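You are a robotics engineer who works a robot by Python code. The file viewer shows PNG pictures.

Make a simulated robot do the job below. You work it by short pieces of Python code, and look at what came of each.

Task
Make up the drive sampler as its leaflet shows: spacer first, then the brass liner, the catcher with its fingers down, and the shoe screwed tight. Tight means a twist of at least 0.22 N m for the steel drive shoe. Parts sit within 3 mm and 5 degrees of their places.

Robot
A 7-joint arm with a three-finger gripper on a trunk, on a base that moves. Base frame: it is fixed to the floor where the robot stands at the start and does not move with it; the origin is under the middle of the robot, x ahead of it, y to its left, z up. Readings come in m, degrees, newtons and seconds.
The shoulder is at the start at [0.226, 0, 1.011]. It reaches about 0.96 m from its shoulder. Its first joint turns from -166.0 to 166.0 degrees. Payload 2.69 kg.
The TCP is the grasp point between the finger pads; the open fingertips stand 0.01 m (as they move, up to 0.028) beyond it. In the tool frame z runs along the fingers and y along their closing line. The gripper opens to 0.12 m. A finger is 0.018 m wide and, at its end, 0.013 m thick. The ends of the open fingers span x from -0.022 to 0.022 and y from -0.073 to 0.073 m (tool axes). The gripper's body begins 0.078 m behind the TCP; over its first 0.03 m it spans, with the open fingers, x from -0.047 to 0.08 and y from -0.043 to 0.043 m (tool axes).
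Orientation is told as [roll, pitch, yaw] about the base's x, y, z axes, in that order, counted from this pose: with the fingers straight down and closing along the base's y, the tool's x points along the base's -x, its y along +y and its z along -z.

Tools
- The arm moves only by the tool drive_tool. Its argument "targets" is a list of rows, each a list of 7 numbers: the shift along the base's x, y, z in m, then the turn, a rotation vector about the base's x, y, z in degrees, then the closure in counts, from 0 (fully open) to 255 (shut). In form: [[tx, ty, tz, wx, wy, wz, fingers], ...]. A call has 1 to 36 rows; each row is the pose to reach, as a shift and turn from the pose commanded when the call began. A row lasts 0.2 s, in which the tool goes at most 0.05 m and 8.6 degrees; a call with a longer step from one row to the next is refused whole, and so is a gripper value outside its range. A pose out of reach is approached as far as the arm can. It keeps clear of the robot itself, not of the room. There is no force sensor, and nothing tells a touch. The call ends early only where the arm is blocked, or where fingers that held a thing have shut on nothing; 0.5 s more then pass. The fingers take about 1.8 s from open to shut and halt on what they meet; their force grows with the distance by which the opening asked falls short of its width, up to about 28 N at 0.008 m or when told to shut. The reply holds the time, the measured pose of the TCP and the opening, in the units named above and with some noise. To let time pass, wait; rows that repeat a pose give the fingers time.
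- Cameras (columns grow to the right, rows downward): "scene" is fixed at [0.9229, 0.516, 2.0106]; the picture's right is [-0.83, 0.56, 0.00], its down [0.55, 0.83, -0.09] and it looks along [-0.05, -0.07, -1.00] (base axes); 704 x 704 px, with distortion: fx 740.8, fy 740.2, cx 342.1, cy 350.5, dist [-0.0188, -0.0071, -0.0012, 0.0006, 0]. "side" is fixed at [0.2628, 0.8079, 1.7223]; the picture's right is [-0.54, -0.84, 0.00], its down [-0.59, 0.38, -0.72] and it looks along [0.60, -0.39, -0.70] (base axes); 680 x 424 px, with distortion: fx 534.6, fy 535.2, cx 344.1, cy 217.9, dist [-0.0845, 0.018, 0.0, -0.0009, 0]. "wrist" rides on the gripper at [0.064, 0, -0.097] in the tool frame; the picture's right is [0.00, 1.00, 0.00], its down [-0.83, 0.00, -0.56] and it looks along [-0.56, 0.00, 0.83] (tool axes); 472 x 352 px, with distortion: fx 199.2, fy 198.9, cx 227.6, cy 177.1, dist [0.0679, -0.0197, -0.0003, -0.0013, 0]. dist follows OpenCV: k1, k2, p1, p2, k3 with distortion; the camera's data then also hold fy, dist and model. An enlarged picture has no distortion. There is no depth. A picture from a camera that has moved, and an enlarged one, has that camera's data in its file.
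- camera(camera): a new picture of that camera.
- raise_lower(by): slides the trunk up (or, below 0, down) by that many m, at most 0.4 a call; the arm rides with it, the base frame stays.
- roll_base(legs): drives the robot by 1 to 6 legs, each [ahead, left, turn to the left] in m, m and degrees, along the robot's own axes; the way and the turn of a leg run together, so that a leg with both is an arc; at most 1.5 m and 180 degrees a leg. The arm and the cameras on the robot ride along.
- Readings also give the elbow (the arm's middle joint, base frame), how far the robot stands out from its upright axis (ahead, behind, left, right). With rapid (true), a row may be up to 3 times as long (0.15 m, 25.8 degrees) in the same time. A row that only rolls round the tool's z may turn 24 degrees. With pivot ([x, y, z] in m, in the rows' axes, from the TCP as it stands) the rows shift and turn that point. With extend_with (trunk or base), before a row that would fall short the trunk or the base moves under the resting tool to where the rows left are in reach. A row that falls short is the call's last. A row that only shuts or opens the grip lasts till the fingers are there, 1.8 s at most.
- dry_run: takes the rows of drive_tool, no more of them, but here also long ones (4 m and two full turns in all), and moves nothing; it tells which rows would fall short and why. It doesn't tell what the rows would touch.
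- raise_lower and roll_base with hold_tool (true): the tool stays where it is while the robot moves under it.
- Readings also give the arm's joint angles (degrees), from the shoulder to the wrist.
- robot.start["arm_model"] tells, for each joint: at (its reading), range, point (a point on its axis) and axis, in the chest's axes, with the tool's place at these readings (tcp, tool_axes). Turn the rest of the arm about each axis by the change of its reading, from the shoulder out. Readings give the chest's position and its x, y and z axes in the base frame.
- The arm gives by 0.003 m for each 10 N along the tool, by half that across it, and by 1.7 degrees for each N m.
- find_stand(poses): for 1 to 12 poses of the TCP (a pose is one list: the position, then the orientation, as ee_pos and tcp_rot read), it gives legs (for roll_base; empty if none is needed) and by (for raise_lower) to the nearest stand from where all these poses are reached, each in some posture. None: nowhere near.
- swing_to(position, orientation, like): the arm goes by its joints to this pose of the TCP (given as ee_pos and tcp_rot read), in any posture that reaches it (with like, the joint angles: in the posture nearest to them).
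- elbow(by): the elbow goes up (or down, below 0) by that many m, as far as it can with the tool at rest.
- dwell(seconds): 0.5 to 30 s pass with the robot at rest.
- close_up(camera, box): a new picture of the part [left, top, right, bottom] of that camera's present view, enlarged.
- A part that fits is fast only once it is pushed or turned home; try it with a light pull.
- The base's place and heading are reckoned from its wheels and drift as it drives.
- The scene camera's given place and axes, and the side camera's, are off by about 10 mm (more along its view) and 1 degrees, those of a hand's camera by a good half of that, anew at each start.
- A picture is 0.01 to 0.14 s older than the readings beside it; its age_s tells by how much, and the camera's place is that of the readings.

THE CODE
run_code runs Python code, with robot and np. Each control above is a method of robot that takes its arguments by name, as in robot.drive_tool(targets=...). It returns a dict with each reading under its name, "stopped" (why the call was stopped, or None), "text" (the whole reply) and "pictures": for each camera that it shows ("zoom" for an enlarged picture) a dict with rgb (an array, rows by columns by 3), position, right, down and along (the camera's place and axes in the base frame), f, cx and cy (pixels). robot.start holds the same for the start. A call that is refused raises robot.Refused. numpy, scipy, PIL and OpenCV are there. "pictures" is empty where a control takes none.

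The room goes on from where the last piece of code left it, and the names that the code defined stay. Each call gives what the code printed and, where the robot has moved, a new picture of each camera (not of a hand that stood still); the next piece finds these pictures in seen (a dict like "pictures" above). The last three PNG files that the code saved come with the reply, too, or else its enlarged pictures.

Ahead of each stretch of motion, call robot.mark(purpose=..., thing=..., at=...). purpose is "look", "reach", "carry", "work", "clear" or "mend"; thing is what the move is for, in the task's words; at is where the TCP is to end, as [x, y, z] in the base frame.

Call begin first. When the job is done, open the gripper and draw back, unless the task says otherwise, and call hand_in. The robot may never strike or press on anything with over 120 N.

Request:
begin()

```text
The code runs in /workdir/runs/start0.
time_s: 0.0
ee_pos: [0.3784, 0.4023, 0.999]
tcp_rot: [0.0, 0.0, 0.0]
grip_width: 0.1201
joint angles: [-16.4, 98.2, -61.7, 107.0, -72.6, 114.0, -50.9]
elbow: [0.5579, 0.1292, 1.0801]
trunk travel left (down, up): [-0.588, 0.025]
robot x, y, heading: [0.0012, 0.0007, -0.0]
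stands out: [0.623, 0.306, 0.484, 0.306]
chest position: [0.1259, 0.0, 1.012]
chest axes: [[1.0, 0.0, 0.0], [0.0, 1.0, 0.0], [0.0, 0.0, 1.0]]
at 0 s; pictures: scene, wrist, side
```

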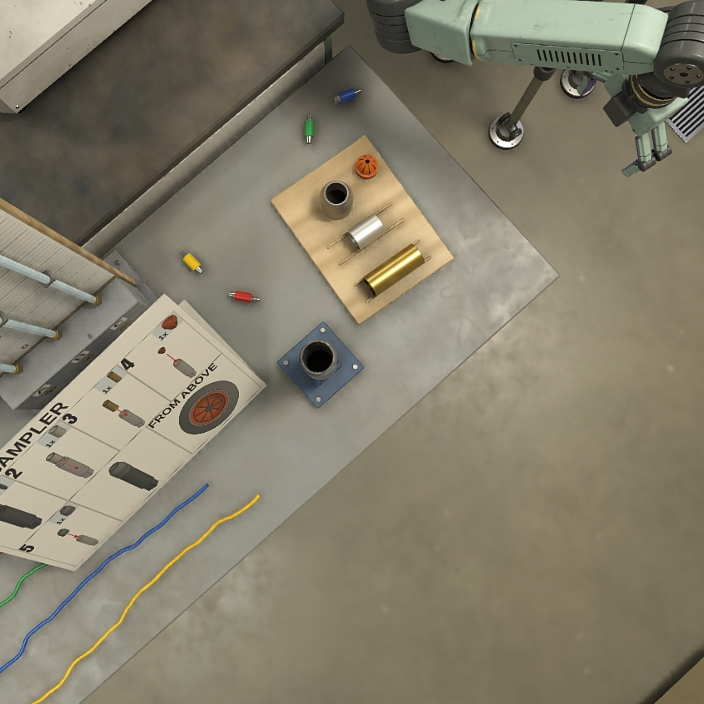

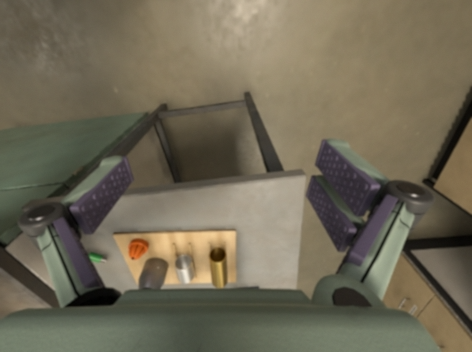

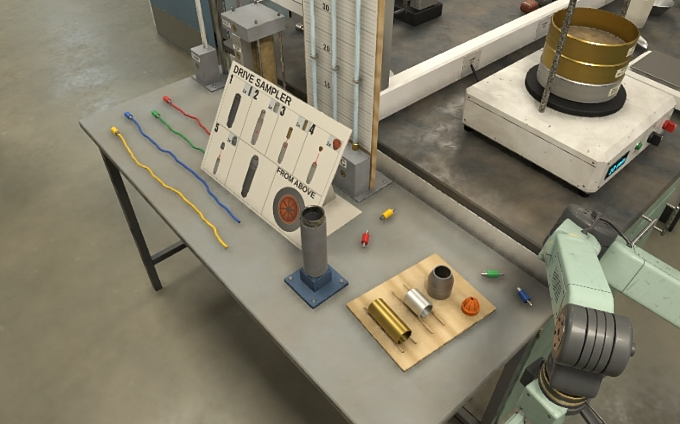

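```python
from PIL import Image
import cv2, json
print({k:(v if k!='pictures' else None) for k,v in robot.start.items()})
for k,p in robot.start['pictures'].items(): print(k,{a:b for a,b in p.items() if a!='rgb'})
def cu(cam,box,name=None):
    r=robot.close_up(camera=cam,box=box); p=r['pictures']['zoom']
    if name: Image.fromarray(p['rgb']).save(name+'.png')
    return p
a=cu('side',[195,55,365,250],'a')
b=cu('scene',[0,290,290,580],'b')
print({a:b for a,b in a.items() if a!='rgb'},a['rgb'].shape)
```

```text
{'stopped': None, 'text': 'time_s: 0.0\nee_pos: [0.3784, 0.4023, 0.999]\ntcp_rot: [0.0, 0.0, 0.0]\ngrip_width: 0.1201\njoint angles: [-16.4, 98.2, -61.7, 107.0, -72.6, 114.0, -50.9]\nelbow: [0.5579, 0.1292, 1.0801]\ntrunk travel left (down, up): [-0.588, 0.025]\nrobot x, y, heading: [0.0012, 0.0007, -0.0]\nstands out: [0.623, 0.306, 0.484, 0.306]\nchest position: [0.1259, 0.0, 1.012]\nchest axes: [[1.0, 0.0, 0.0], [0.0, 1.0, 0.0], [0.0, 0.0, 1.0]]', 'time_s': 0.0, 'ee_pos': [0.3784, 0.4023, 0.999], 'tcp_rot': [0.0, 0.0, 0.0], 'grip_width': 0.1201, 'joint angles': [-16.4, 98.2, -61.7, 107.0, -72.6, 114.0, -50.9], 'elbow': [0.5579, 0.1292, 1.0801], 'trunk travel left (down, up)': [-0.588, 0.025], 'robot x, y, heading': [0.0012, 0.0007, -0.0], 'stands out': [0.623, 0.306, 0.484, 0.306], 'chest position': [0.1259, 0.0, 1.012], 'chest axes': [[1.0, 0.0, 0.0], [0.0, 1.0, 0.0], [0.0, 0.0, 1.0]], 'pictures': None, 'arm_model': {'at': [-16.36, 98.19, -61.72, 106.96, -72.61, 113.98, -50.9], 'range': [[-164.0, 164.0], [-66.0, 124.0], [-147.0, 147.0], [2.0, 147.0], [-164.0, 164.0], [-115.0, 115.0], [-172.0, 172.0]], 'point': [[0.1, 0.0, 0.1], [0.1, 0.0, 0.0], [0.2026, 0.0301, 0.0154], [0.4309, 0.1295, 0.0679], [0.3933, 0.2291, 0.1244], [0.2522, 0.4026, 0.224], [0.2522, 0.4026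, 0.154]], 'axis': [[0.0, 0.0, -1.0], [0.2816, -0.9595, 0.0], [0.9497, 0.2788, 0.1425], [0.013, -0.4899, 0.8717], [-0.5763, 0.7088, 0.4069], [-0.7759, -0.6309, 0.0], [-0.0003, 0.0004, -1.0]], 'slides': [False, False, False, False, False, False, False], 'tcp': [0.2522, 0.4027, -0.0114], 'tool_axes': [[-1.0, -0.0003, 0.0003], [-0.0003, 1.0, 0.0004], [-0.0003, 0.0004, -1.0]]}}
scene {'position': array([0.9229, 0.516 , 2.0106]), 'right': array([-0.8317,  0.5552,  0.    ]), 'down': array([ 0.5531,  0.8285, -0.0879]), 'along': array([-0.0488, -0.0731, -0.9961]), 'f': 740.8, 'cx': 342.1, 'cy': 350.5, 'fy': 740.2, 'dist': array([-0.0188, -0.0071, -0.0012,  0.0006,  0.    ]), 'model': 'radial', 'age_s': 0.048}
wrist {'position': array([0.3138, 0.4018, 1.0974]), 'right': array([-0.0045,  1.    ,  0.0014]), 'down': array([0.8308, 0.003 , 0.5566]), 'along': array([ 0.5566,  0.0037, -0.8308]), 'f': 199.2, 'cx': 227.6, 'cy': 177.1, 'fy': 198.9, 'dist': array([ 0.0679, -0.0197, -0.0003, -0.0013,  0.    ]), 'model': 'radial', 'age_s': 0.027}
side {'position': array([0.2628, 0.8079, 1.7223]), 'right': array([-0.5443, -0.8389,  0.    ]), 'down': array([-0.5864,  0.3805, -0.7151]), 'along': array([ 0.5999, -0.3892, -0.699 ]), 'f': 534.6, 'cx': 344.1, 'cy': 217.9, 'fy': 535.2, 'dist': array([-0.0845,  0.018 ,  0.    , -0.0009,  0.    ]), 'model': 'radial', 'age_s': 0.049}
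{'position': array([0.2628, 0.8079, 1.7223]), 'right': array([-0.5443, -0.8389,  0.    ]), 'down': array([-0.5864,  0.3805, -0.7151]), 'along': array([ 0.5999, -0.3892, -0.699 ]), 'f': 1147.5, 'cx': 479.3, 'cy': 354.0, 'age_s': 0.049} (423, 680, 3)
at 0 s; pictures: a.png, b.png
```

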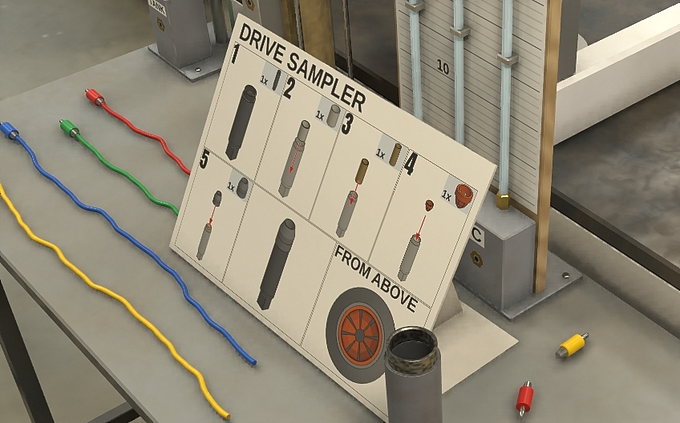

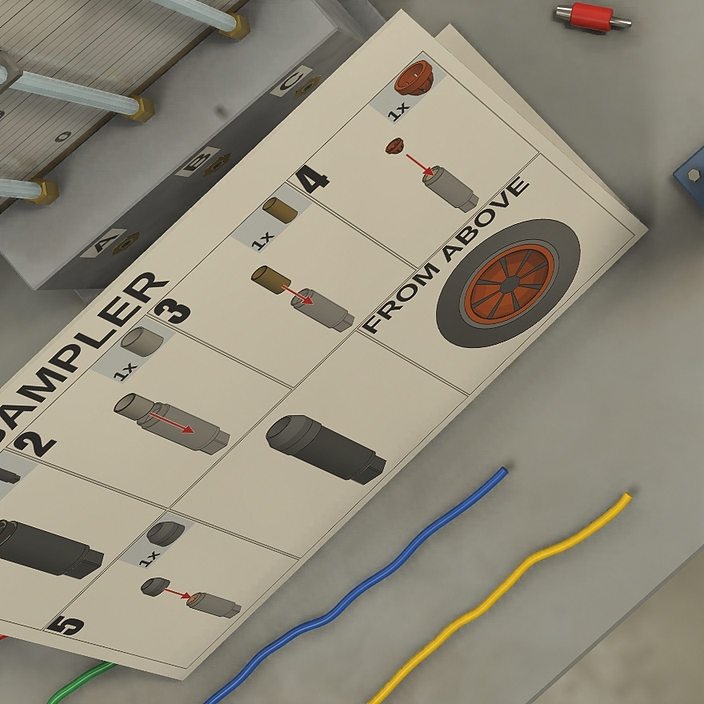

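```python
a=cu('side',[340,245,505,375],'a')
b=cu('scene',[265,130,465,330],'b')
c=cu('side',[275,195,360,315],'c')
```

```text
at 0 s; pictures: a.png, b.png, c.png
```

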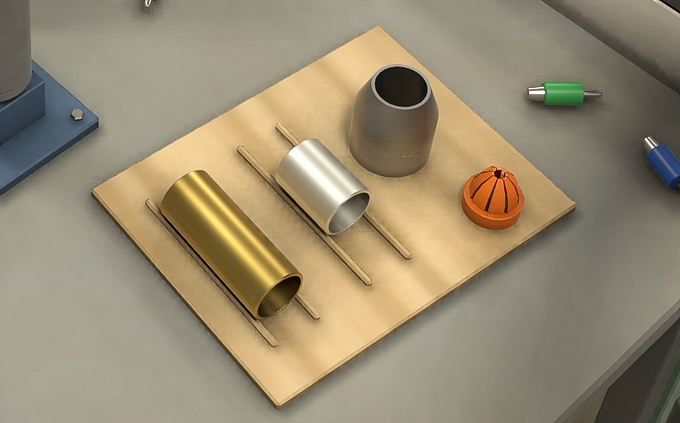

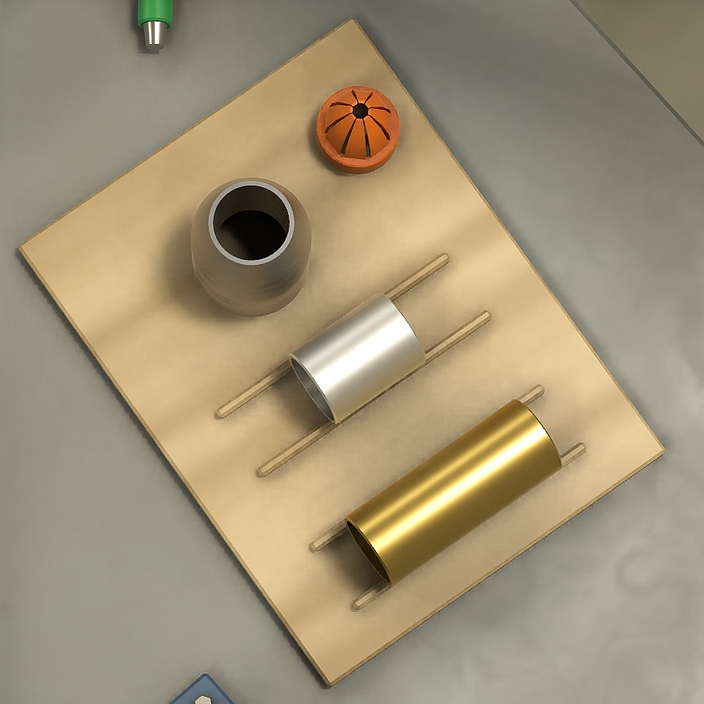

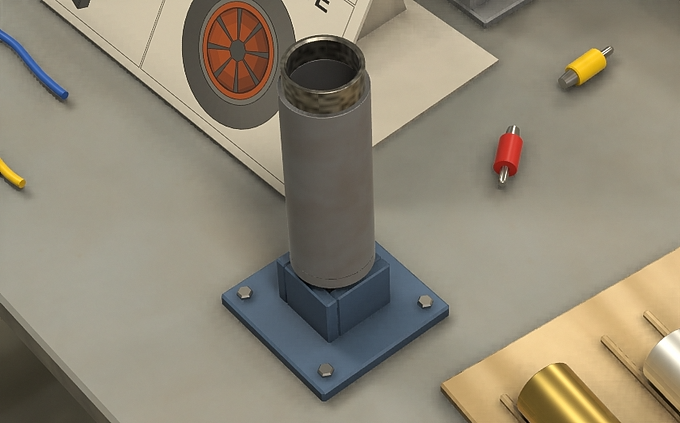

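```python
a=cu('side',[270,100,360,190],'a')
b=cu('scene',[120,295,230,405],'b')
c=cu('side',[200,80,290,200],'c')
```

```text
at 0 s; pictures: a.png, b.png, c.png
```

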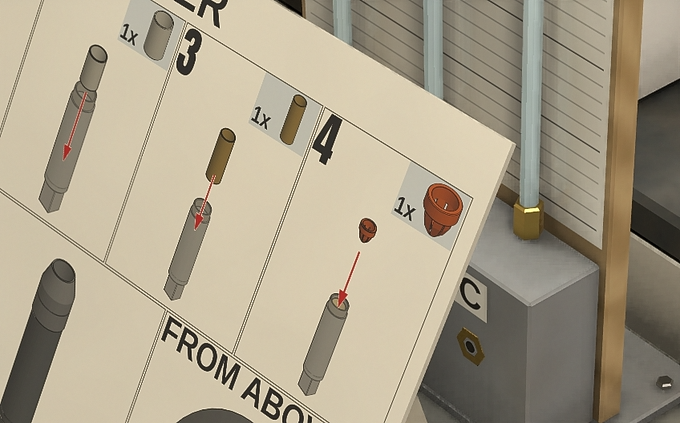

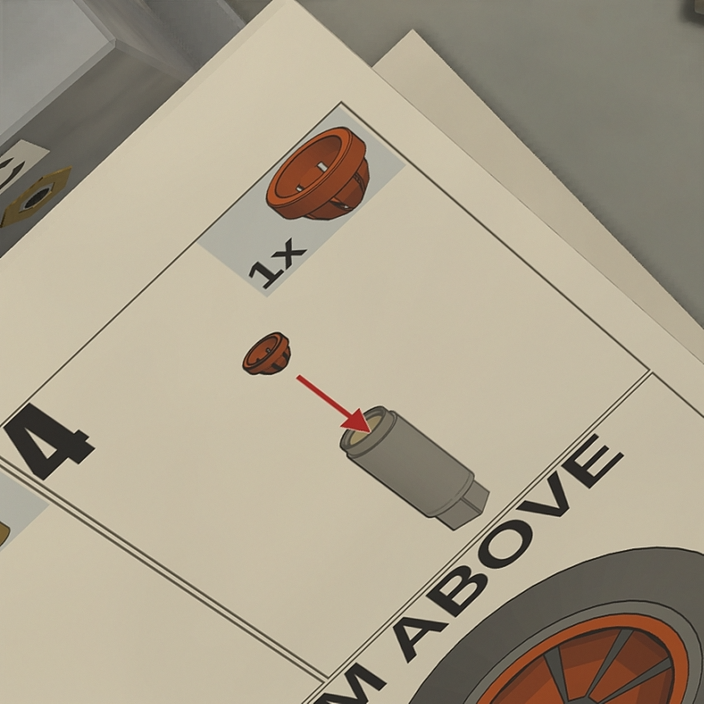

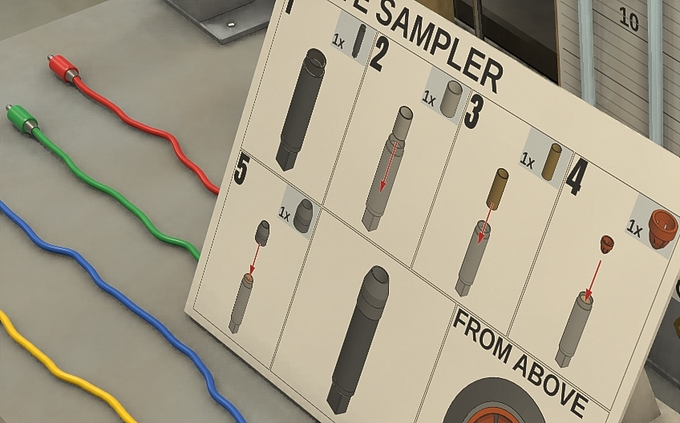

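```python
Z={}
Z['sc_cat']=cu('scene',[310,130,410,230],'a')
Z['si_cat']=cu('side',[410,258,510,320],'b')
Z['sc_bar']=cu('scene',[268,312,372,416],'c')
for k in Z: print(k,{a:b for a,b in Z[k].items() if a!='rgb'})
```

```text
sc_cat {'position': array([0.9229, 0.516 , 2.0106]), 'right': array([-0.8317,  0.5552,  0.    ]), 'down': array([ 0.5531,  0.8285, -0.0879]), 'along': array([-0.0488, -0.0731, -0.9961]), 'f': 5199.4, 'cx': 226.4, 'cy': 1550.1, 'age_s': 0.048}
si_cat {'position': array([0.2628, 0.8079, 1.7223]), 'right': array([-0.5443, -0.8389,  0.    ]), 'down': array([-0.5864,  0.3805, -0.7151]), 'along': array([ 0.5999, -0.3892, -0.699 ]), 'f': 3566.5, 'cx': -440.5, 'cy': -266.5, 'age_s': 0.049}
sc_bar {'position': array([0.9229, 0.516 , 2.0106]), 'right': array([-0.8317,  0.5552,  0.    ]), 'down': array([ 0.5531,  0.8285, -0.0879]), 'along': array([-0.0488, -0.0731, -0.9961]), 'f': 5008.0, 'cx': 501.3, 'cy': 260.3, 'age_s': 0.048}
at 0 s; pictures: a.png, b.png, c.png
```

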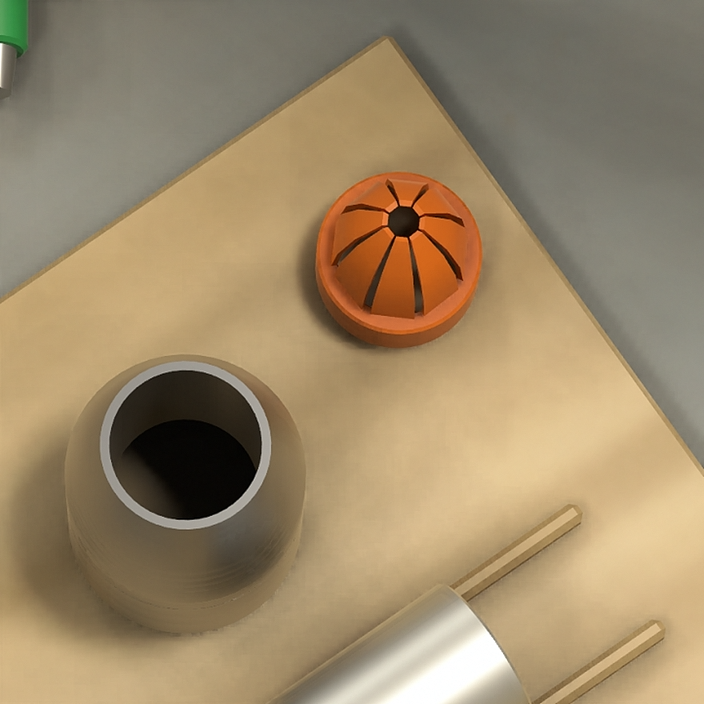

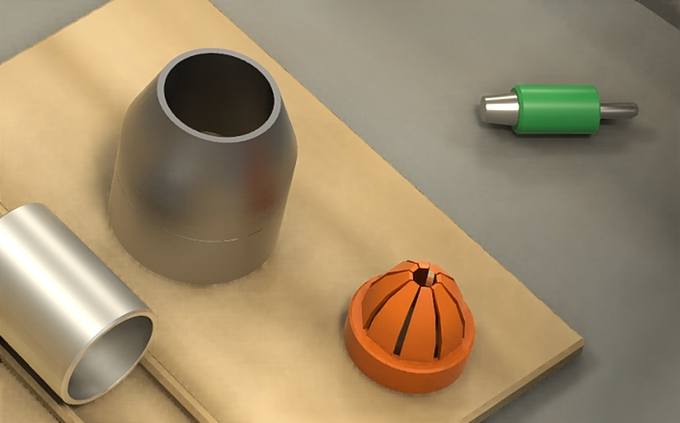

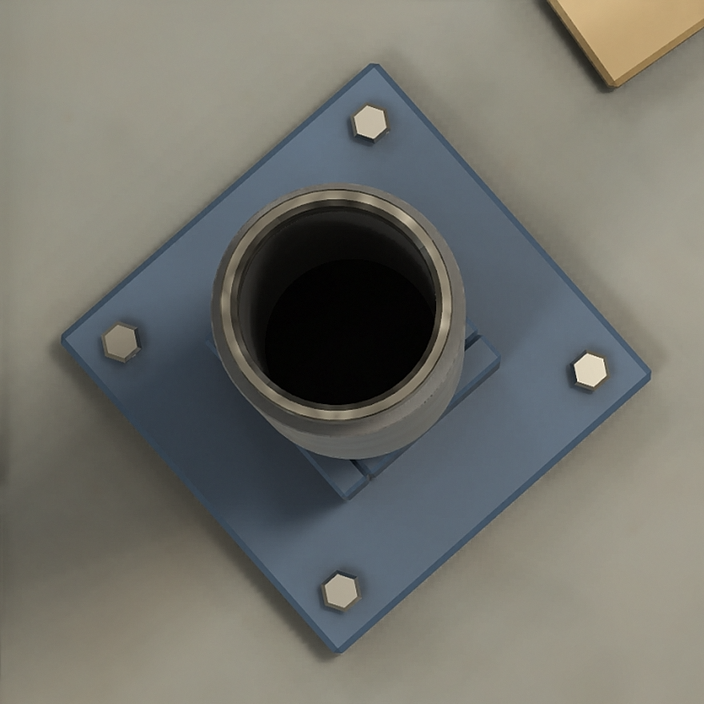

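```python
Z['si_top']=cu('side',[270,190,360,246],'a')
Z['si_base']=cu('side',[265,252,365,314],'b')
Z['si_tub']=cu('side',[340,275,460,375],'c')
for k in ['si_top','si_base','si_tub']: print(k,{a:b for a,b in Z[k].items() if a in('f','cx','cy')})
```

```text
si_top {'f': 4034.6, 'cx': 559.8, 'cy': 211.0}
si_base {'f': 3622.1, 'cx': 537.9, 'cy': -230.6}
si_tub {'f': 2224.4, 'cx': 104.3, 'cy': -237.5}
at 0 s; pictures: a.png, b.png, c.png
```

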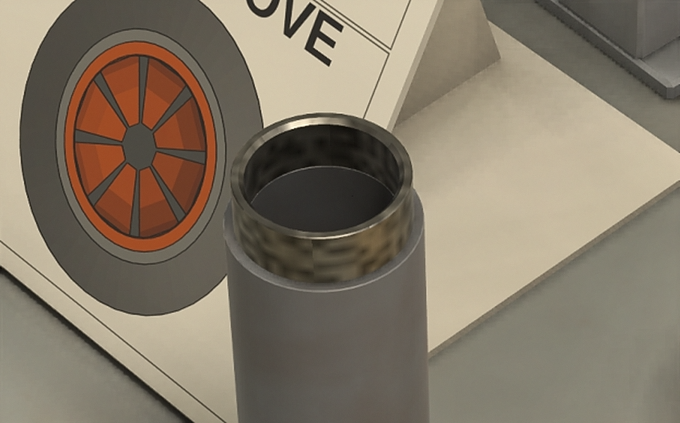

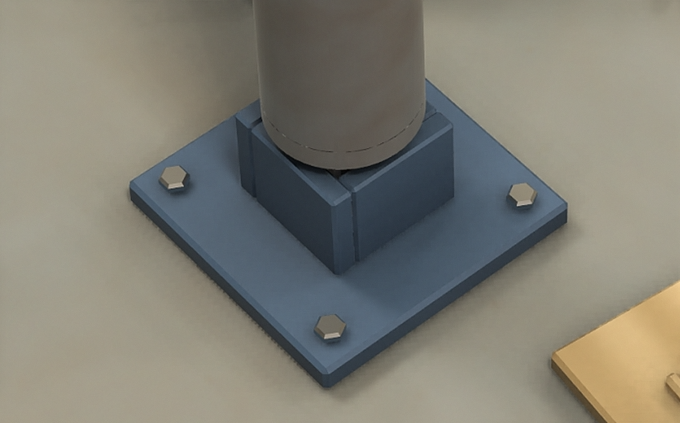

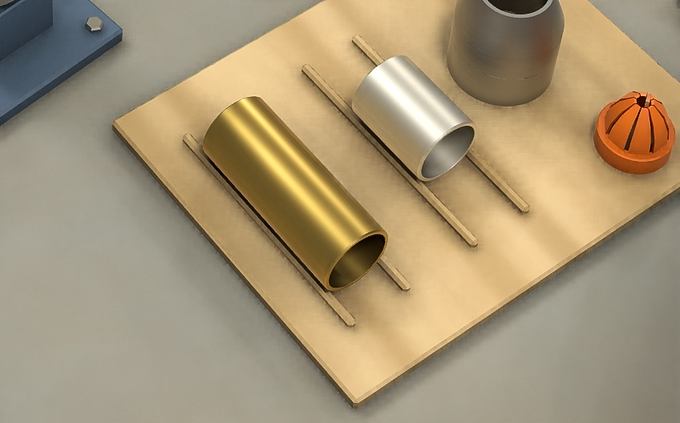

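```python
Z['sc_tub']=cu('scene',[320,190,460,330],'a')
Z['w0']=cu('wrist',[105,205,245,300],'b')
Z['sc_grip']=cu('scene',[590,70,704,184],'c')
for k in ['sc_tub','w0','sc_grip']: print(k,{a:b for a,b in Z[k].items() if a in('f','cx','cy')})
```

```text
sc_tub {'f': 3721.0, 'cx': 111.1, 'cy': 806.9}
w0 {'f': 686.5, 'cx': 411.9, 'cy': -79.2}
sc_grip {'f': 4503.2, 'cx': -1509.9, 'cy': 1717.1}
at 0 s; pictures: a.png, b.png, c.png
```

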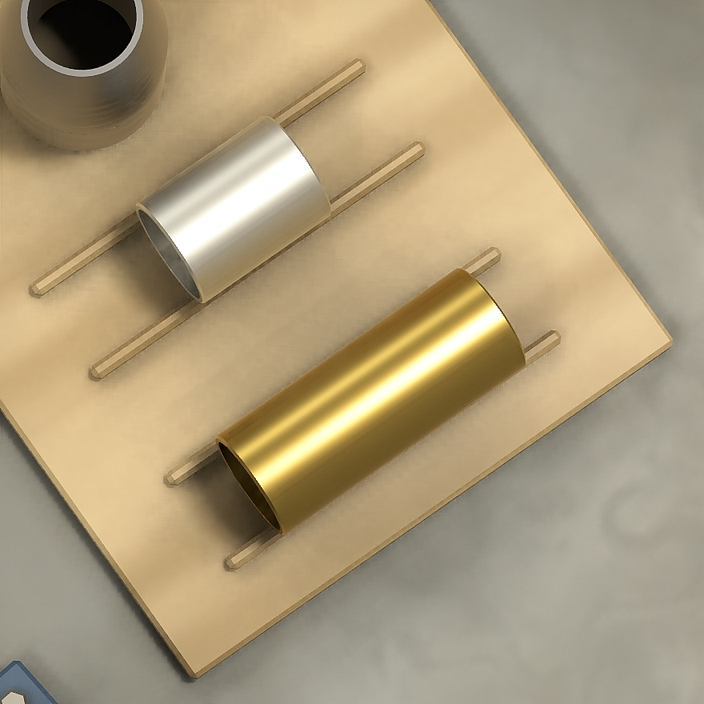

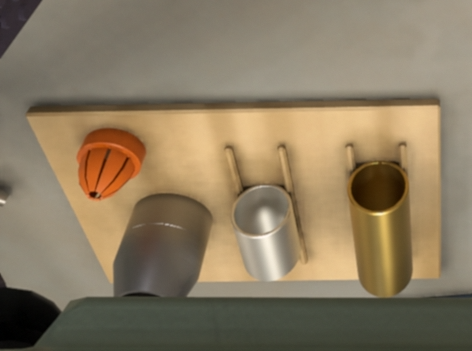

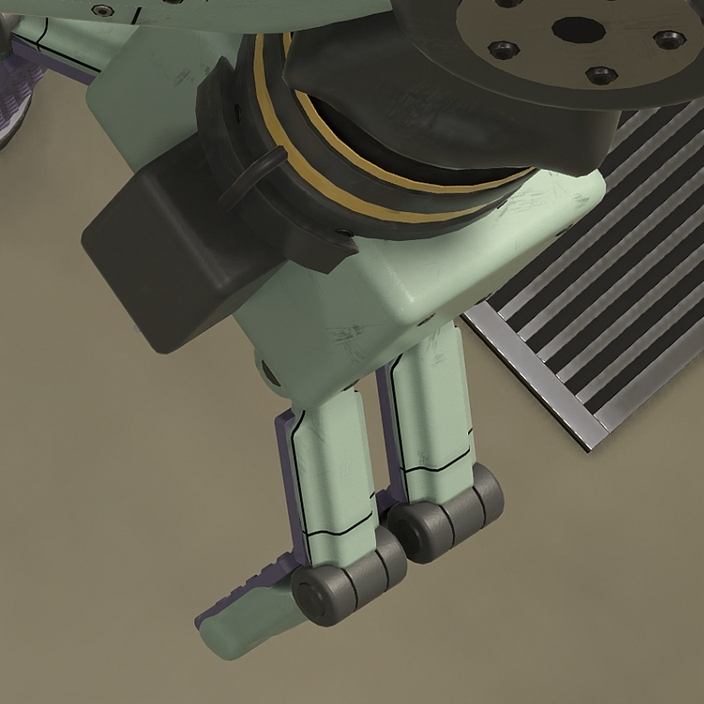

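```python
from scipy.spatial.transform import Rotation as Rot
from scipy.optimize import least_squares
np.set_printoptions(precision=4,suppress=True,linewidth=150)
def camR(p):
    M=np.array([p['right'],p['down'],p['along']]).T
    u,s,vt=np.linalg.svd(M); return u@vt
def norm_xy(p,uv):
    uv=np.array(uv,float).reshape(-1,2)
    if 'dist' in p and p.get('dist') is not None:
        K=np.array([[p['f'],0,p['cx']],[0,p.get('fy',p['f']),p['cy']],[0,0,1]])
        return cv2.undistortPoints(uv.reshape(-1,1,2),K,np.array(p['dist'])).reshape(-1,2)
    return (uv-[p['cx'],p['cy']])/p['f']
def ray(p,uv):
    n=norm_xy(p,uv)[0]; d=camR(p)@np.array([n[0],n[1],1]); return np.array(p['position']),d/np.linalg.norm(d)
def tri(rs):
    A=np.zeros((3,3));b=np.zeros(3)
    for o,d in rs:
        M=np.eye(3)-np.outer(d,d);A+=M;b+=M@o
    X=np.linalg.solve(A,b)
    return X,[float(np.linalg.norm(np.cross(X-o,d))) for o,d in rs]
OBS={
 'cat_top':[('sc_cat',(403.5,221)),('si_cat',(425,273)),('w0',(93,195))],
 'shoe_top':[('sc_cat',(185.5,445)),('si_cat',(219.5,95.5))],
 'bd_c1':[('sc_cat',(388,38)),('si_cat',(583,339)),('w0',(27,113))],
 'bd_c2':[('sc_tub',(671,342)),('si_tub',(356,401)),('w0',(439,105))],
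 'bd_c3':[('sc_tub',(195,675)),('si_tub',(113,122)),('w0',(440,278))],
 'bolt1':[('sc_bar',(370,122)),('si_base',(522,193))],
 'bolt2':[('sc_bar',(590,370)),('si_base',(330,325))],
 'bolt3':[('sc_bar',(340.5,591)),('si_base',(174,176))],
 'bar_top':[('sc_bar',(337,304.5)),('si_top',(321.5,175.5))],
 'r1':[('sc_tub',(362,65)),('si_tub',(526,208)),('w0',(228,148))],
 'r2':[('sc_tub',(421,148)),('si_tub',(475,243)),('w0',(281,147))],
 'r3':[('sc_tub',(497,254)),('si_tub',(407,286)),('w0',(350,146))],
 'r4':[('sc_tub',(557,337)),('si_tub',(352,322)),('w0',(403,145))],
 'r1b':[('sc_tub',(33,290)),('si_tub',(356,38))],
 'r2b':[('sc_tub',(93,373)),('si_tub',(305,67))],
 'r4b':[('sc_tub',(229,564)),('si_tub',(187,136))],
}
for k,v in OBS.items():
    X,e=tri([ray(Z[a],uv) for a,uv in v[:2]]); print(k,X,np.round(e,4), end=' ')
    if len(v)>2:
        X,e=tri([ray(Z[a],uv) for a,uv in v]); print(X,np.round(e,4),end='')
    print()
```

```text
cat_top [0.6696 0.2116 0.8464] [0.0149 0.0149] [0.67  0.215 0.852] [0.0161 0.014  0.0028]
shoe_top [0.744  0.2339 0.8703] [0.015 0.015] 
bd_c1 [0.6403 0.1633 0.8106] [0.0155 0.0155] [0.6412 0.1673 0.816 ] [0.0173 0.014  0.0037]
bd_c2 [0.6325 0.4148 0.8066] [0.014 0.014] [0.6327 0.4178 0.8156] [0.0152 0.0134 0.003 ]
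bd_c3 [0.8235 0.4209 0.8059] [0.0153 0.0153] [0.8221 0.4239 0.8162] [0.0165 0.015  0.0031]
bolt1 [0.8782 0.3968 0.8125] [0.0153 0.0153] 
bolt2 [0.867  0.4756 0.8117] [0.0149 0.0149] 
bolt3 [0.9459 0.4869 0.8109] [0.0153 0.0153] 
bar_top [0.9115 0.4439 1.0125] [0.0131 0.0131] 
r1 [0.6672 0.2837 0.8134] [0.0148 0.0148] [0.6675 0.2872 0.8204] [0.0161 0.0139 0.003 ]
r2 [0.6661 0.3169 0.8118] [0.0145 0.0145] [0.6662 0.3205 0.8201] [0.0157 0.0138 0.003 ]
r3 [0.665  0.3598 0.8121] [0.0142 0.0142] [0.665  0.3632 0.8204] [0.0155 0.0134 0.003 ]
r4 [0.6639 0.3934 0.8117] [0.0141 0.0141] [0.6639 0.3964 0.8203] [0.0153 0.0136 0.0028]
r1b [0.7979 0.2861 0.8094] [0.0153 0.0153] 
r2b [0.7968 0.3201 0.8098] [0.0154 0.0154] 
r4b [0.7943 0.3965 0.8094] [0.0146 0.0146]
at 0 s; pictures: none, as the robot has not moved
```

```python
Z['w_th']=cu('wrist',[10,135,150,255])
Z['w_ff']=cu('wrist',[290,125,440,260])
Z['w_full0']=robot.start['pictures']['wrist']
im=np.hstack([Z['w_th']['rgb'],Z['w_ff']['rgb']])
Image.fromarray(im).resize((im.shape[1]*2,im.shape[0]*2),Image.LANCZOS).save('a.png')
Image.fromarray(Z['w_full0']['rgb']).resize((472*3,352*3),Image.LANCZOS).save('b.png')
Z['si_grip']=cu('side',[480,300,680,424],'c')
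for k in ['w_th','w_ff']: print(k,{a:b for a,b in Z[k].items() if a!='rgb'},Z[k]['rgb'].shape)
```

```text
w_th {'position': array([0.3138, 0.4018, 1.0974]), 'right': array([-0.0045,  1.    ,  0.0014]), 'down': array([0.8308, 0.003 , 0.5566]), 'along': array([ 0.5566,  0.0037, -0.8308]), 'f': 591.5, 'cx': 655.3, 'cy': 123.4, 'age_s': 0.027} (351, 472, 3)
w_ff {'position': array([0.3138, 0.4018, 1.0974]), 'right': array([-0.0045,  1.    ,  0.0014]), 'down': array([0.8308, 0.003 , 0.5566]), 'along': array([ 0.5566,  0.0037, -0.8308]), 'f': 523.8, 'cx': -112.1, 'cy': 135.7, 'age_s': 0.027} (351, 472, 3)
at 0 s; pictures: a.png, b.png, c.png
```

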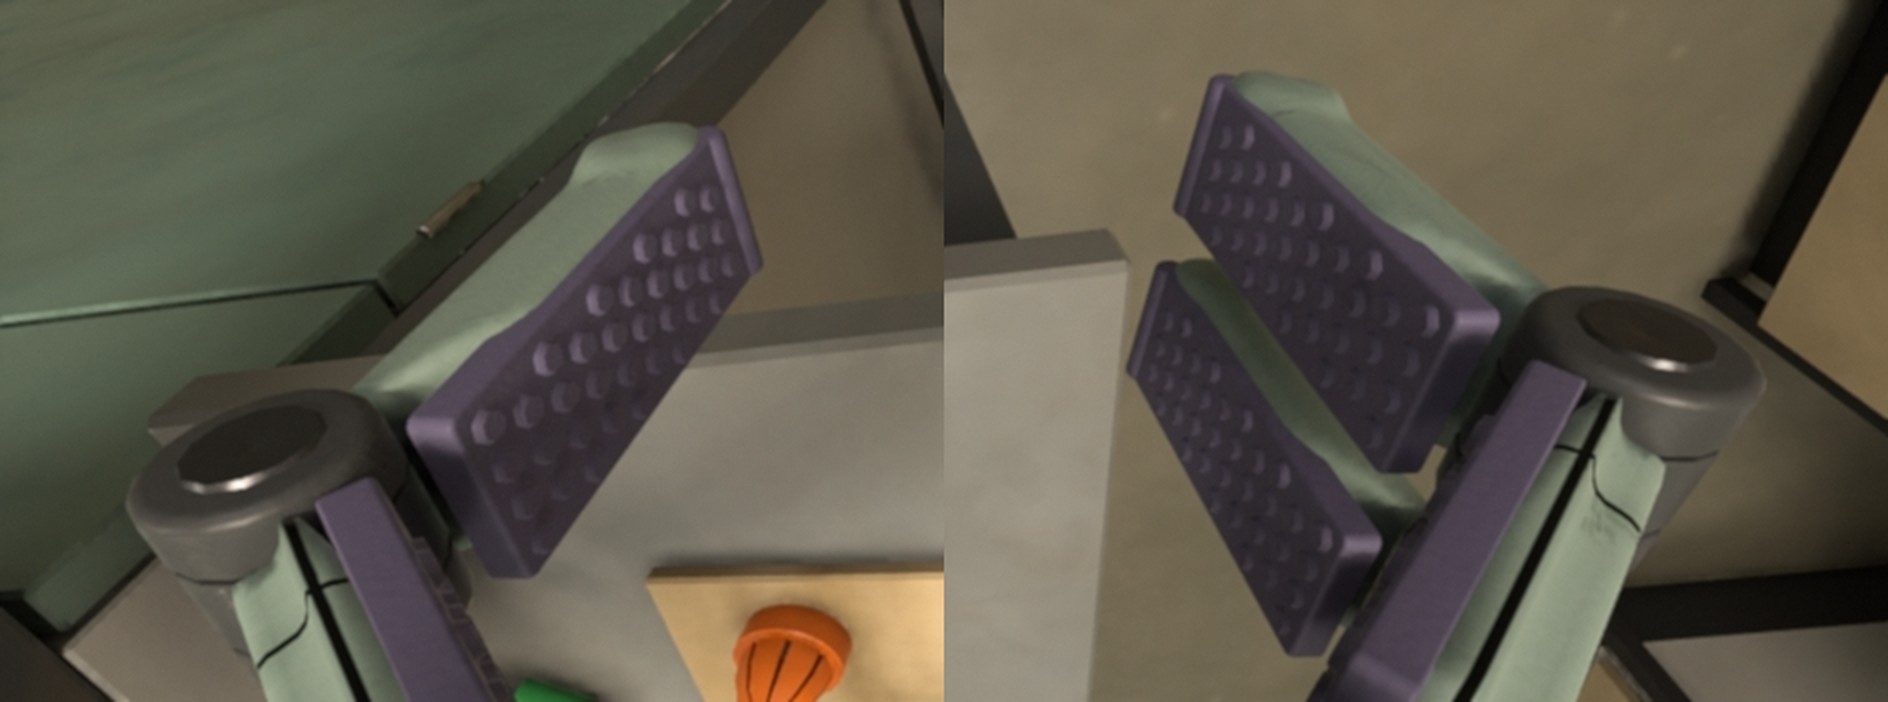

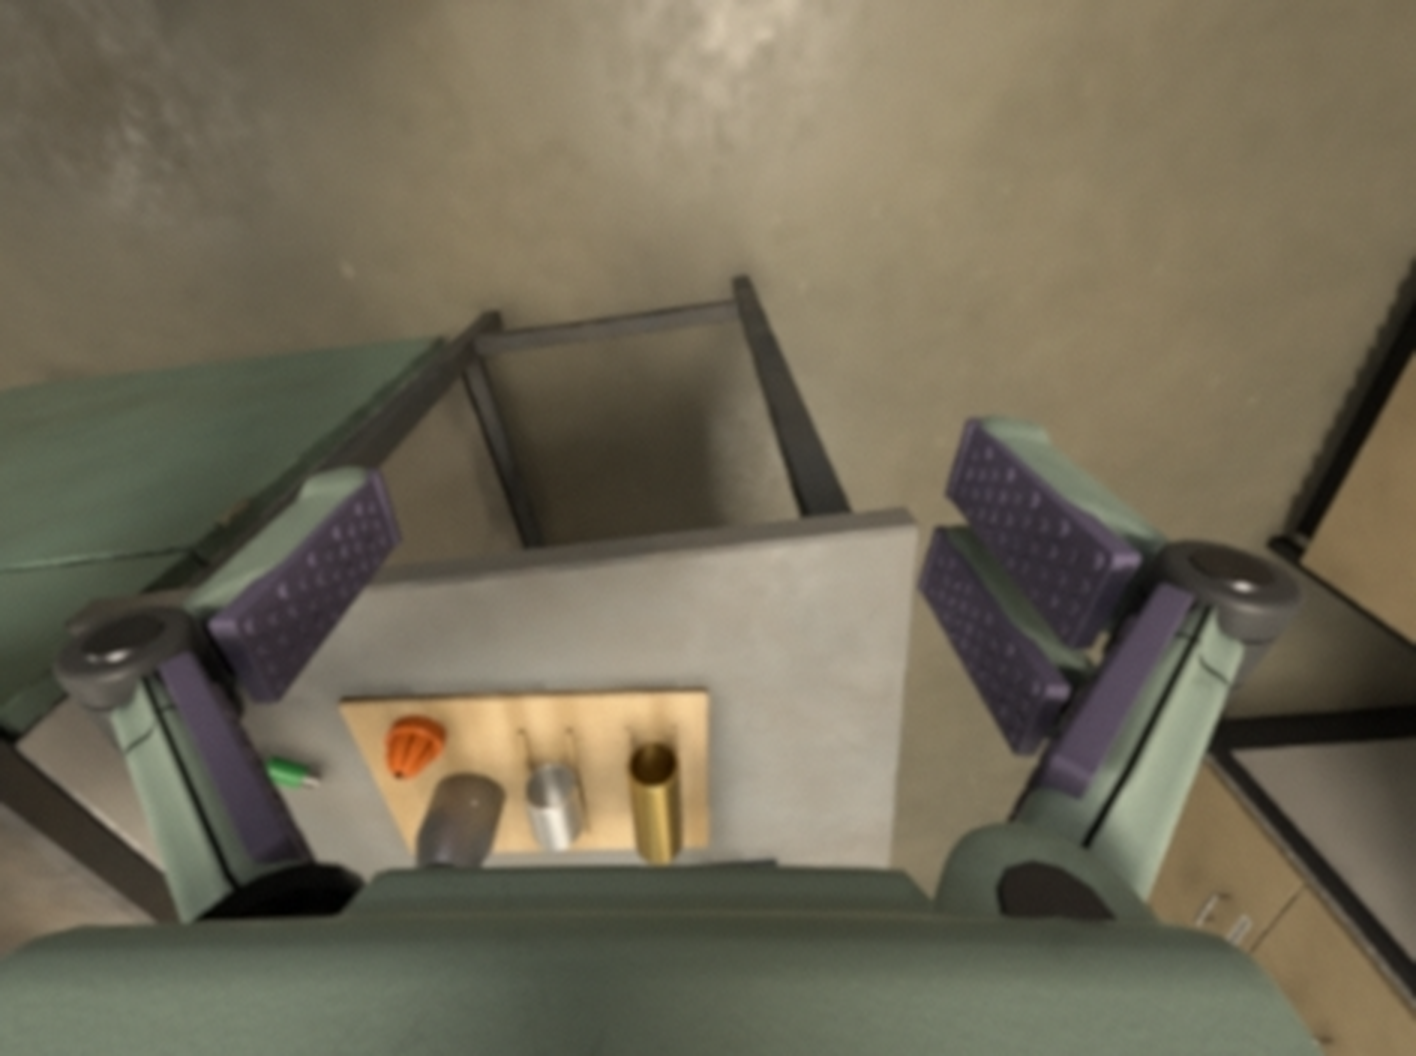

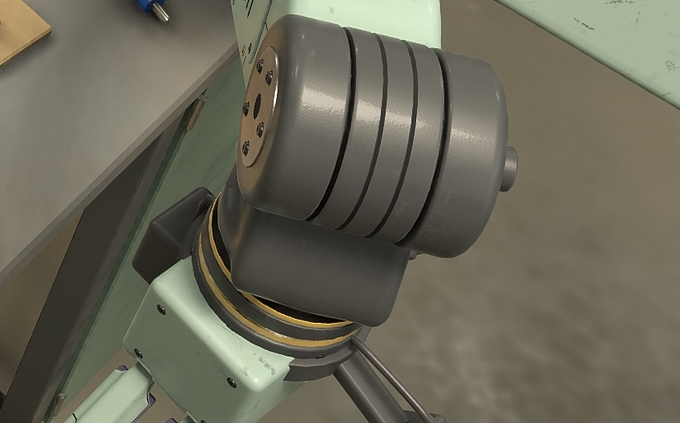

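```python
AM=robot.start['arm_model']
R0=np.diag([-1.,1,-1])
def Rtool(rpy): return Rot.from_euler('xyz',rpy,degrees=True).as_matrix()@R0
def fk(q,chest=np.array([0.1259,0,1.012]),CA=np.eye(3)):
    T=np.eye(4);pts=[]
    for i in range(7):
        a=np.array(AM['axis'][i]);a/=np.linalg.norm(a);p=np.array(AM['point'][i])
        pts.append(CA@(T[:3,:3]@p+T[:3,3])+chest)
        R=Rot.from_rotvec(a*np.radians(q[i]-AM['at'][i])).as_matrix()
        M=np.eye(4);M[:3,:3]=R;M[:3,3]=p-R@p;T=T@M
    return CA@(T[:3,:3]@np.array(AM['tcp'])+T[:3,3])+chest, CA@T[:3,:3]@np.array(AM['tool_axes']).T,np.array(pts)
print(fk(AM['at']))
for i in range(4):
    r=robot.camera(camera='wrist'); p=r['pictures']['wrist']; print(r['text'],p['position'],p['right'],p['along'])
print(robot.dry_run(targets=[[0.2,-0.05,0.02,0,0,-90,100],[0.36,-0.1,-0.05,0,0,-179,100]])['text'])
```

```text
(array([0.3781, 0.4027, 1.0006]), array([[-1.    , -0.0003, -0.0003],
       [-0.0003,  1.    ,  0.0004],
       [ 0.0003,  0.0004, -1.    ]]), array([[0.2259, 0.    , 1.112 ],
       [0.2259, 0.    , 1.012 ],
       [0.3285, 0.0301, 1.0274],
       [0.5568, 0.1295, 1.0799],
       [0.5192, 0.2291, 1.1364],
       [0.3781, 0.4026, 1.236 ],
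       [0.3781, 0.4026, 1.166 ]]))
taken [0.3138 0.4018 1.0974] [-0.0045  1.      0.0014] [ 0.5566  0.0037 -0.8308]
taken [0.3138 0.4018 1.0974] [-0.0045  1.      0.0014] [ 0.5566  0.0037 -0.8308]
taken [0.3138 0.4018 1.0974] [-0.0045  1.      0.0014] [ 0.5566  0.0037 -0.8308]
taken [0.3138 0.4018 1.0974] [-0.0045  1.      0.0014] [ 0.5566  0.0037 -0.8308]
every row is in reach
at 0 s; pictures: scene, wrist, side
```

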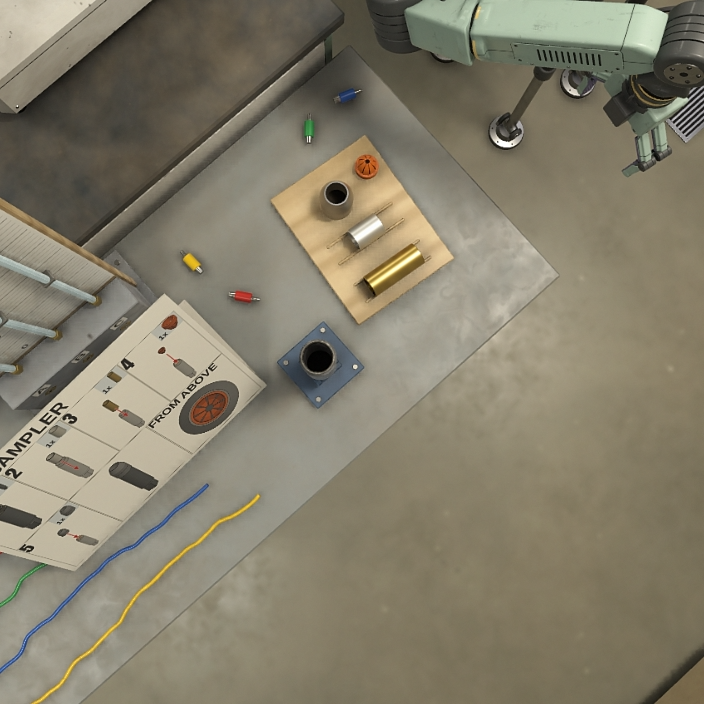

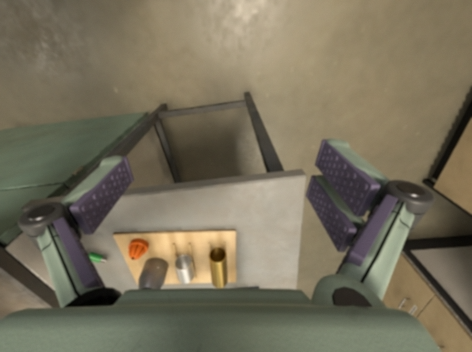

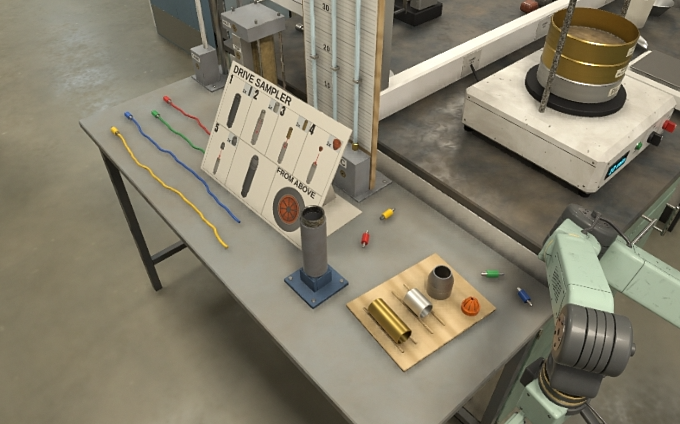

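```python
Z['sc_leaf']=cu('scene',[60,285,280,580],'a')
Z['si_leaf']=cu('side',[190,115,400,255],'b')
Z['sc_corner']=cu('scene',[330,30,580,290],'c')
```

```text
at 0 s; pictures: a.png, b.png, c.png
```

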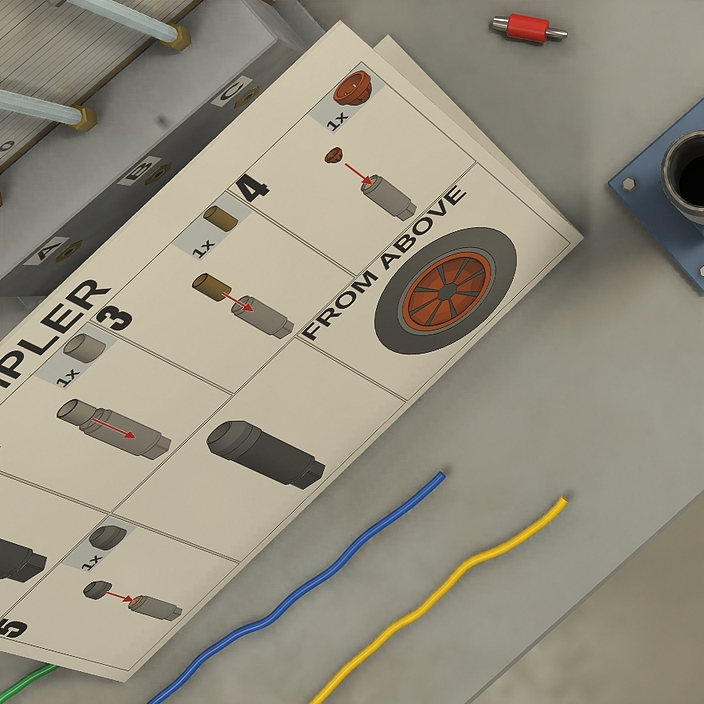

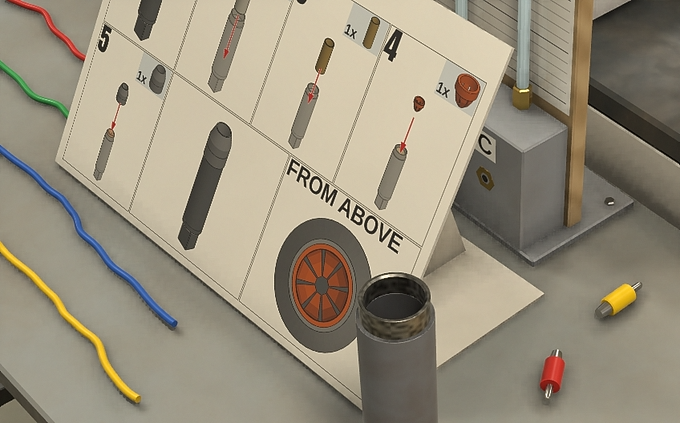

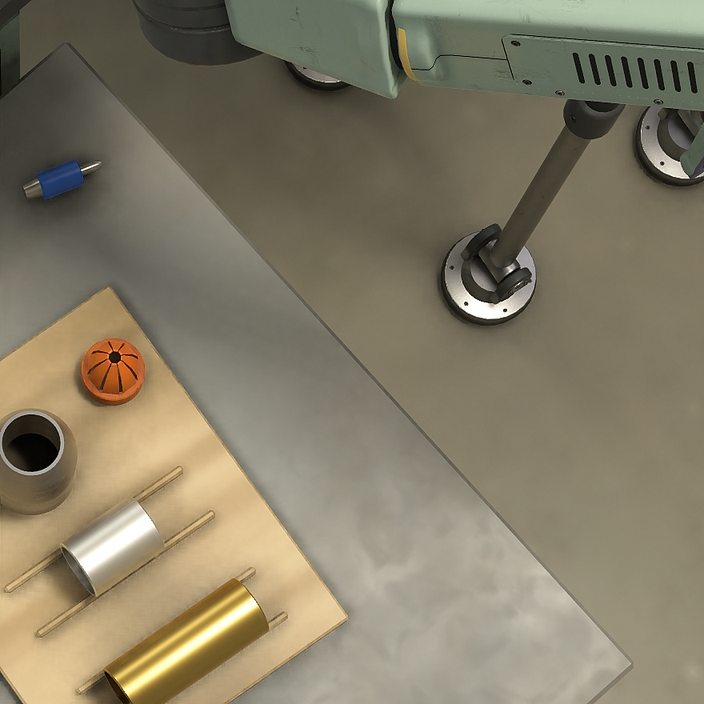

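```python
OBS.update({
 'lf_c':[('sc_leaf',(446,291.5)),('si_leaf',(321,285.5))],
 'lf_tr':[('sc_leaf',(361,62)),('si_leaf',(489,67))],
 'lf_bl':[('sc_leaf',(129,671)),('si_leaf',(63,159))],
 'lf_foot':[('sc_leaf',(387,35)),('si_leaf',(544,292))],
 'blue':[('sc_leaf',(443,474)),('si_leaf',(175,325))],
 'yel':[('sc_leaf',(565,499)),('si_leaf',(138,400))],
 'tab_c':[('sc_corner',(630,663)),('w_full0',(914/3-.33,527/3-.33))],
})
TOOLPOSE={'w0':(np.array(robot.start['ee_pos']),Rtool([0,0,0]))}
for k in ['w_th','w_ff','w_full0','sc_grip']: TOOLPOSE[k]=TOOLPOSE['w0']
# tool-fixed known points
TOBS=[('w_th',(712/2,133/2),[0.009,-0.06,0.0095],1.5),('w_th',(760/2,266/2),[-0.009,-0.06,0.0095],1.5),
      ('w_ff',((1218-944)/2,80/2),[0.022,0.06,0.0095],1.5),('w_ff',((1177-944)/2,211/2),[0.004,0.06,0.0095],1.5),
      ('w_ff',((1161-944)/2,266/2),[-0.004,0.06,0.0095],1.5),('w_ff',((1129-944)/2,371/2),[-0.022,0.06,0.0095],1.5)]
LEVEL=[['bd_c1','bd_c2','bd_c3'],['bolt1','bolt2','bolt3'],['r1','r2','r3','r4','r1b','r2b','r4b'],['blue','yel']]
CAL={'sc':np.zeros(6),'si':np.zeros(6),'w':np.zeros(6)}
def kind(p):
    P=np.array(p['position'])
    return 'sc' if P[2]>1.95 else ('si' if P[2]>1.7 else 'w')
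def cpose(p,cal=None):
    c=(cal or CAL)[kind(p)];R=camR(p)
    return np.array(p['position'])+R@c[:3],R@Rot.from_rotvec(c[3:]).as_matrix()
def ray(p,uv):
    o,R=cpose(p);n=norm_xy(p,uv)[0]; d=R@np.array([n[0],n[1],1]); return o,d/np.linalg.norm(d)
def proj(p,X,cal=None):
    o,R=cpose(p,cal);Y=(np.atleast_2d(X)-o)@R
    if p.get('dist') is not None:
        K=np.array([[p['f'],0,p['cx']],[0,p.get('fy',p['f']),p['cy']],[0,0,1]])
        return cv2.projectPoints(Y,np.zeros(3),np.zeros(3),K,np.array(p['dist']))[0].reshape(-1,2)
    return Y[:,:2]/Y[:,2:]*p['f']+[p['cx'],p['cy']]
def onz(p,uv,z):
    o,d=ray(p,uv);return o+d*(z-o[2])/d[2]
for k,uv,X,s in TOBS:
    P,R=TOOLPOSE[k];print(uv,proj(Z[k],P+R@np.array(X)))
PT={}
def BA(verbose=True):
    names=list(OBS)
    X0=np.concatenate([CAL['sc'],CAL['si'],CAL['w']]+[tri([ray(Z[a],uv) for a,uv in OBS[n]])[0] for n in names])
    def f(x,rep=False):
        cal={'sc':x[:6],'si':x[6:12],'w':x[12:18]};P=dict(zip(names,x[18:].reshape(-1,3)));r=[]
        for k,s in (('sc',1),('si',1),('w',.55)): r+=list(cal[k]/(s*np.array([.007,.007,.012,.012,.012,.012])))
        for n in names:
            for a,uv in OBS[n]:
                e=proj(Z[a],P[n],cal)[0]-uv; r+=list(e/(1.5 if kind(Z[a])!='w' else 1.2))
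                if rep and np.abs(e).max()>2: print('  res',n,a,e)
        for k,uv,X,s in TOBS:
            T,R=TOOLPOSE[k];e=proj(Z[k],T+R@np.array(X),cal)[0]-uv;r+=list(e/s)
            if rep: print('  tool',k,e)
        for g in LEVEL:
            z=np.array([P[n][2] for n in g]);r+=list((z-z.mean())/.0004)
        r+=list((P['bar_top'][:2]-(P['bolt1'][:2]+P['bolt3'][:2])/2)/.001)
        r.append((P['lf_foot'][2]-P['tab_c'][2]-.003)/.002); r.append((P['yel'][2]-P['tab_c'][2]-.003)/.001)
        return np.array(r)
    s=least_squares(f,X0,x_scale=0.001)
    f(s.x,verbose)
    CAL.update({'sc':s.x[:6],'si':s.x[6:12],'w':s.x[12:18]});PT.update(dict(zip(names,s.x[18:].reshape(-1,3))))
    sd=np.sqrt(np.diag(np.linalg.inv(s.jac.T@s.jac)))[18:].reshape(-1,3)
    print(CAL,s.cost)
    if verbose:
        for n,d in zip(names,sd): print(n,PT[n],d)
BA()
```

```text
(356.0, 66.5) [[360.9356  54.3949]]
(380.0, 133.0) [[383.184 127.536]]
(137.0, 40.0) [[165.3321  22.7772]]
(116.5, 105.5) [[142.4981  95.3073]]
(108.5, 133.0) [[133.4967 123.8998]]
(92.5, 185.5) [[115.3662 181.4899]]
  res lf_tr sc_leaf [-0.2407 -2.3384]
  res lf_tr si_leaf [-2.9976  0.5259]
  tool w_th [ 1.6761 -1.174 ]
  tool w_th [-1.1636  1.696 ]
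  tool w_ff [-0.849  -2.4032]
  tool w_ff [-0.0601  0.3009]
  tool w_ff [ 0.1218 -0.1468]
  tool w_ff [0.2921 2.1272]
{'sc': array([ 0.0012, -0.0024, -0.002 , -0.0182,  0.0088, -0.0104]), 'si': array([ 0.0026, -0.0018, -0.0044,  0.0023,  0.0053, -0.0013]), 'w': array([ 0.0036, -0.0015, -0.0058,  0.0033,  0.0005, -0.004 ])} 19.45808684201084
cat_top [0.6678 0.2216 0.8555] [0.0031 0.002  0.0029]
shoe_top [0.7416 0.244  0.8799] [0.0036 0.002  0.0028]
bd_c1 [0.639  0.1739 0.8194] [0.003  0.0024 0.0031]
bd_c2 [0.6302 0.424  0.8193] [0.0027 0.0014 0.0031]
bd_c3 [0.8196 0.4305 0.8194] [0.0042 0.0016 0.0032]
bolt1 [0.8739 0.4068 0.8252] [0.0046 0.0017 0.0031]
bolt2 [0.8624 0.4848 0.8252] [0.0045 0.0018 0.0031]
bolt3 [0.9405 0.4964 0.8252] [0.0051 0.0021 0.0031]
bar_top [0.907  0.4517 1.0228] [0.0047 0.0018 0.0022]
r1 [0.6652 0.2935 0.8233] [0.0031 0.0017 0.0031]
r2 [0.664  0.3268 0.8232] [0.003  0.0015 0.0031]
r3 [0.6627 0.3693 0.8232] [0.003  0.0014 0.0031]
r4 [0.6615 0.4026 0.8232] [0.003  0.0014 0.003 ]
r1b [0.7947 0.2973 0.8229] [0.004  0.0018 0.0031]
r2b [0.7935 0.3307 0.823 ] [0.004  0.0017 0.0031]
r4b [0.7907 0.4065 0.823 ] [0.004  0.0016 0.0031]
lf_c [1.0875 0.4165 0.8723] [0.0064 0.0024 0.0036]
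lf_tr [1.0302 0.3026 1.0681] [0.0057 0.0024 0.0026]
lf_bl [1.4047 0.5087 0.8234] [0.0093 0.0037 0.0049]
lf_foot [1.0352 0.2414 0.8167] [0.0061 0.0027 0.0036]
blue [1.163  0.5134 0.8174] [0.0071 0.0029 0.0034]
yel [1.1036 0.5724 0.8173] [0.0066 0.0029 0.0034]
tab_c [0.4994 0.5405 0.8136] [0.0022 0.002  0.0034]
at 0 s; pictures: none, as the robot has not moved
```

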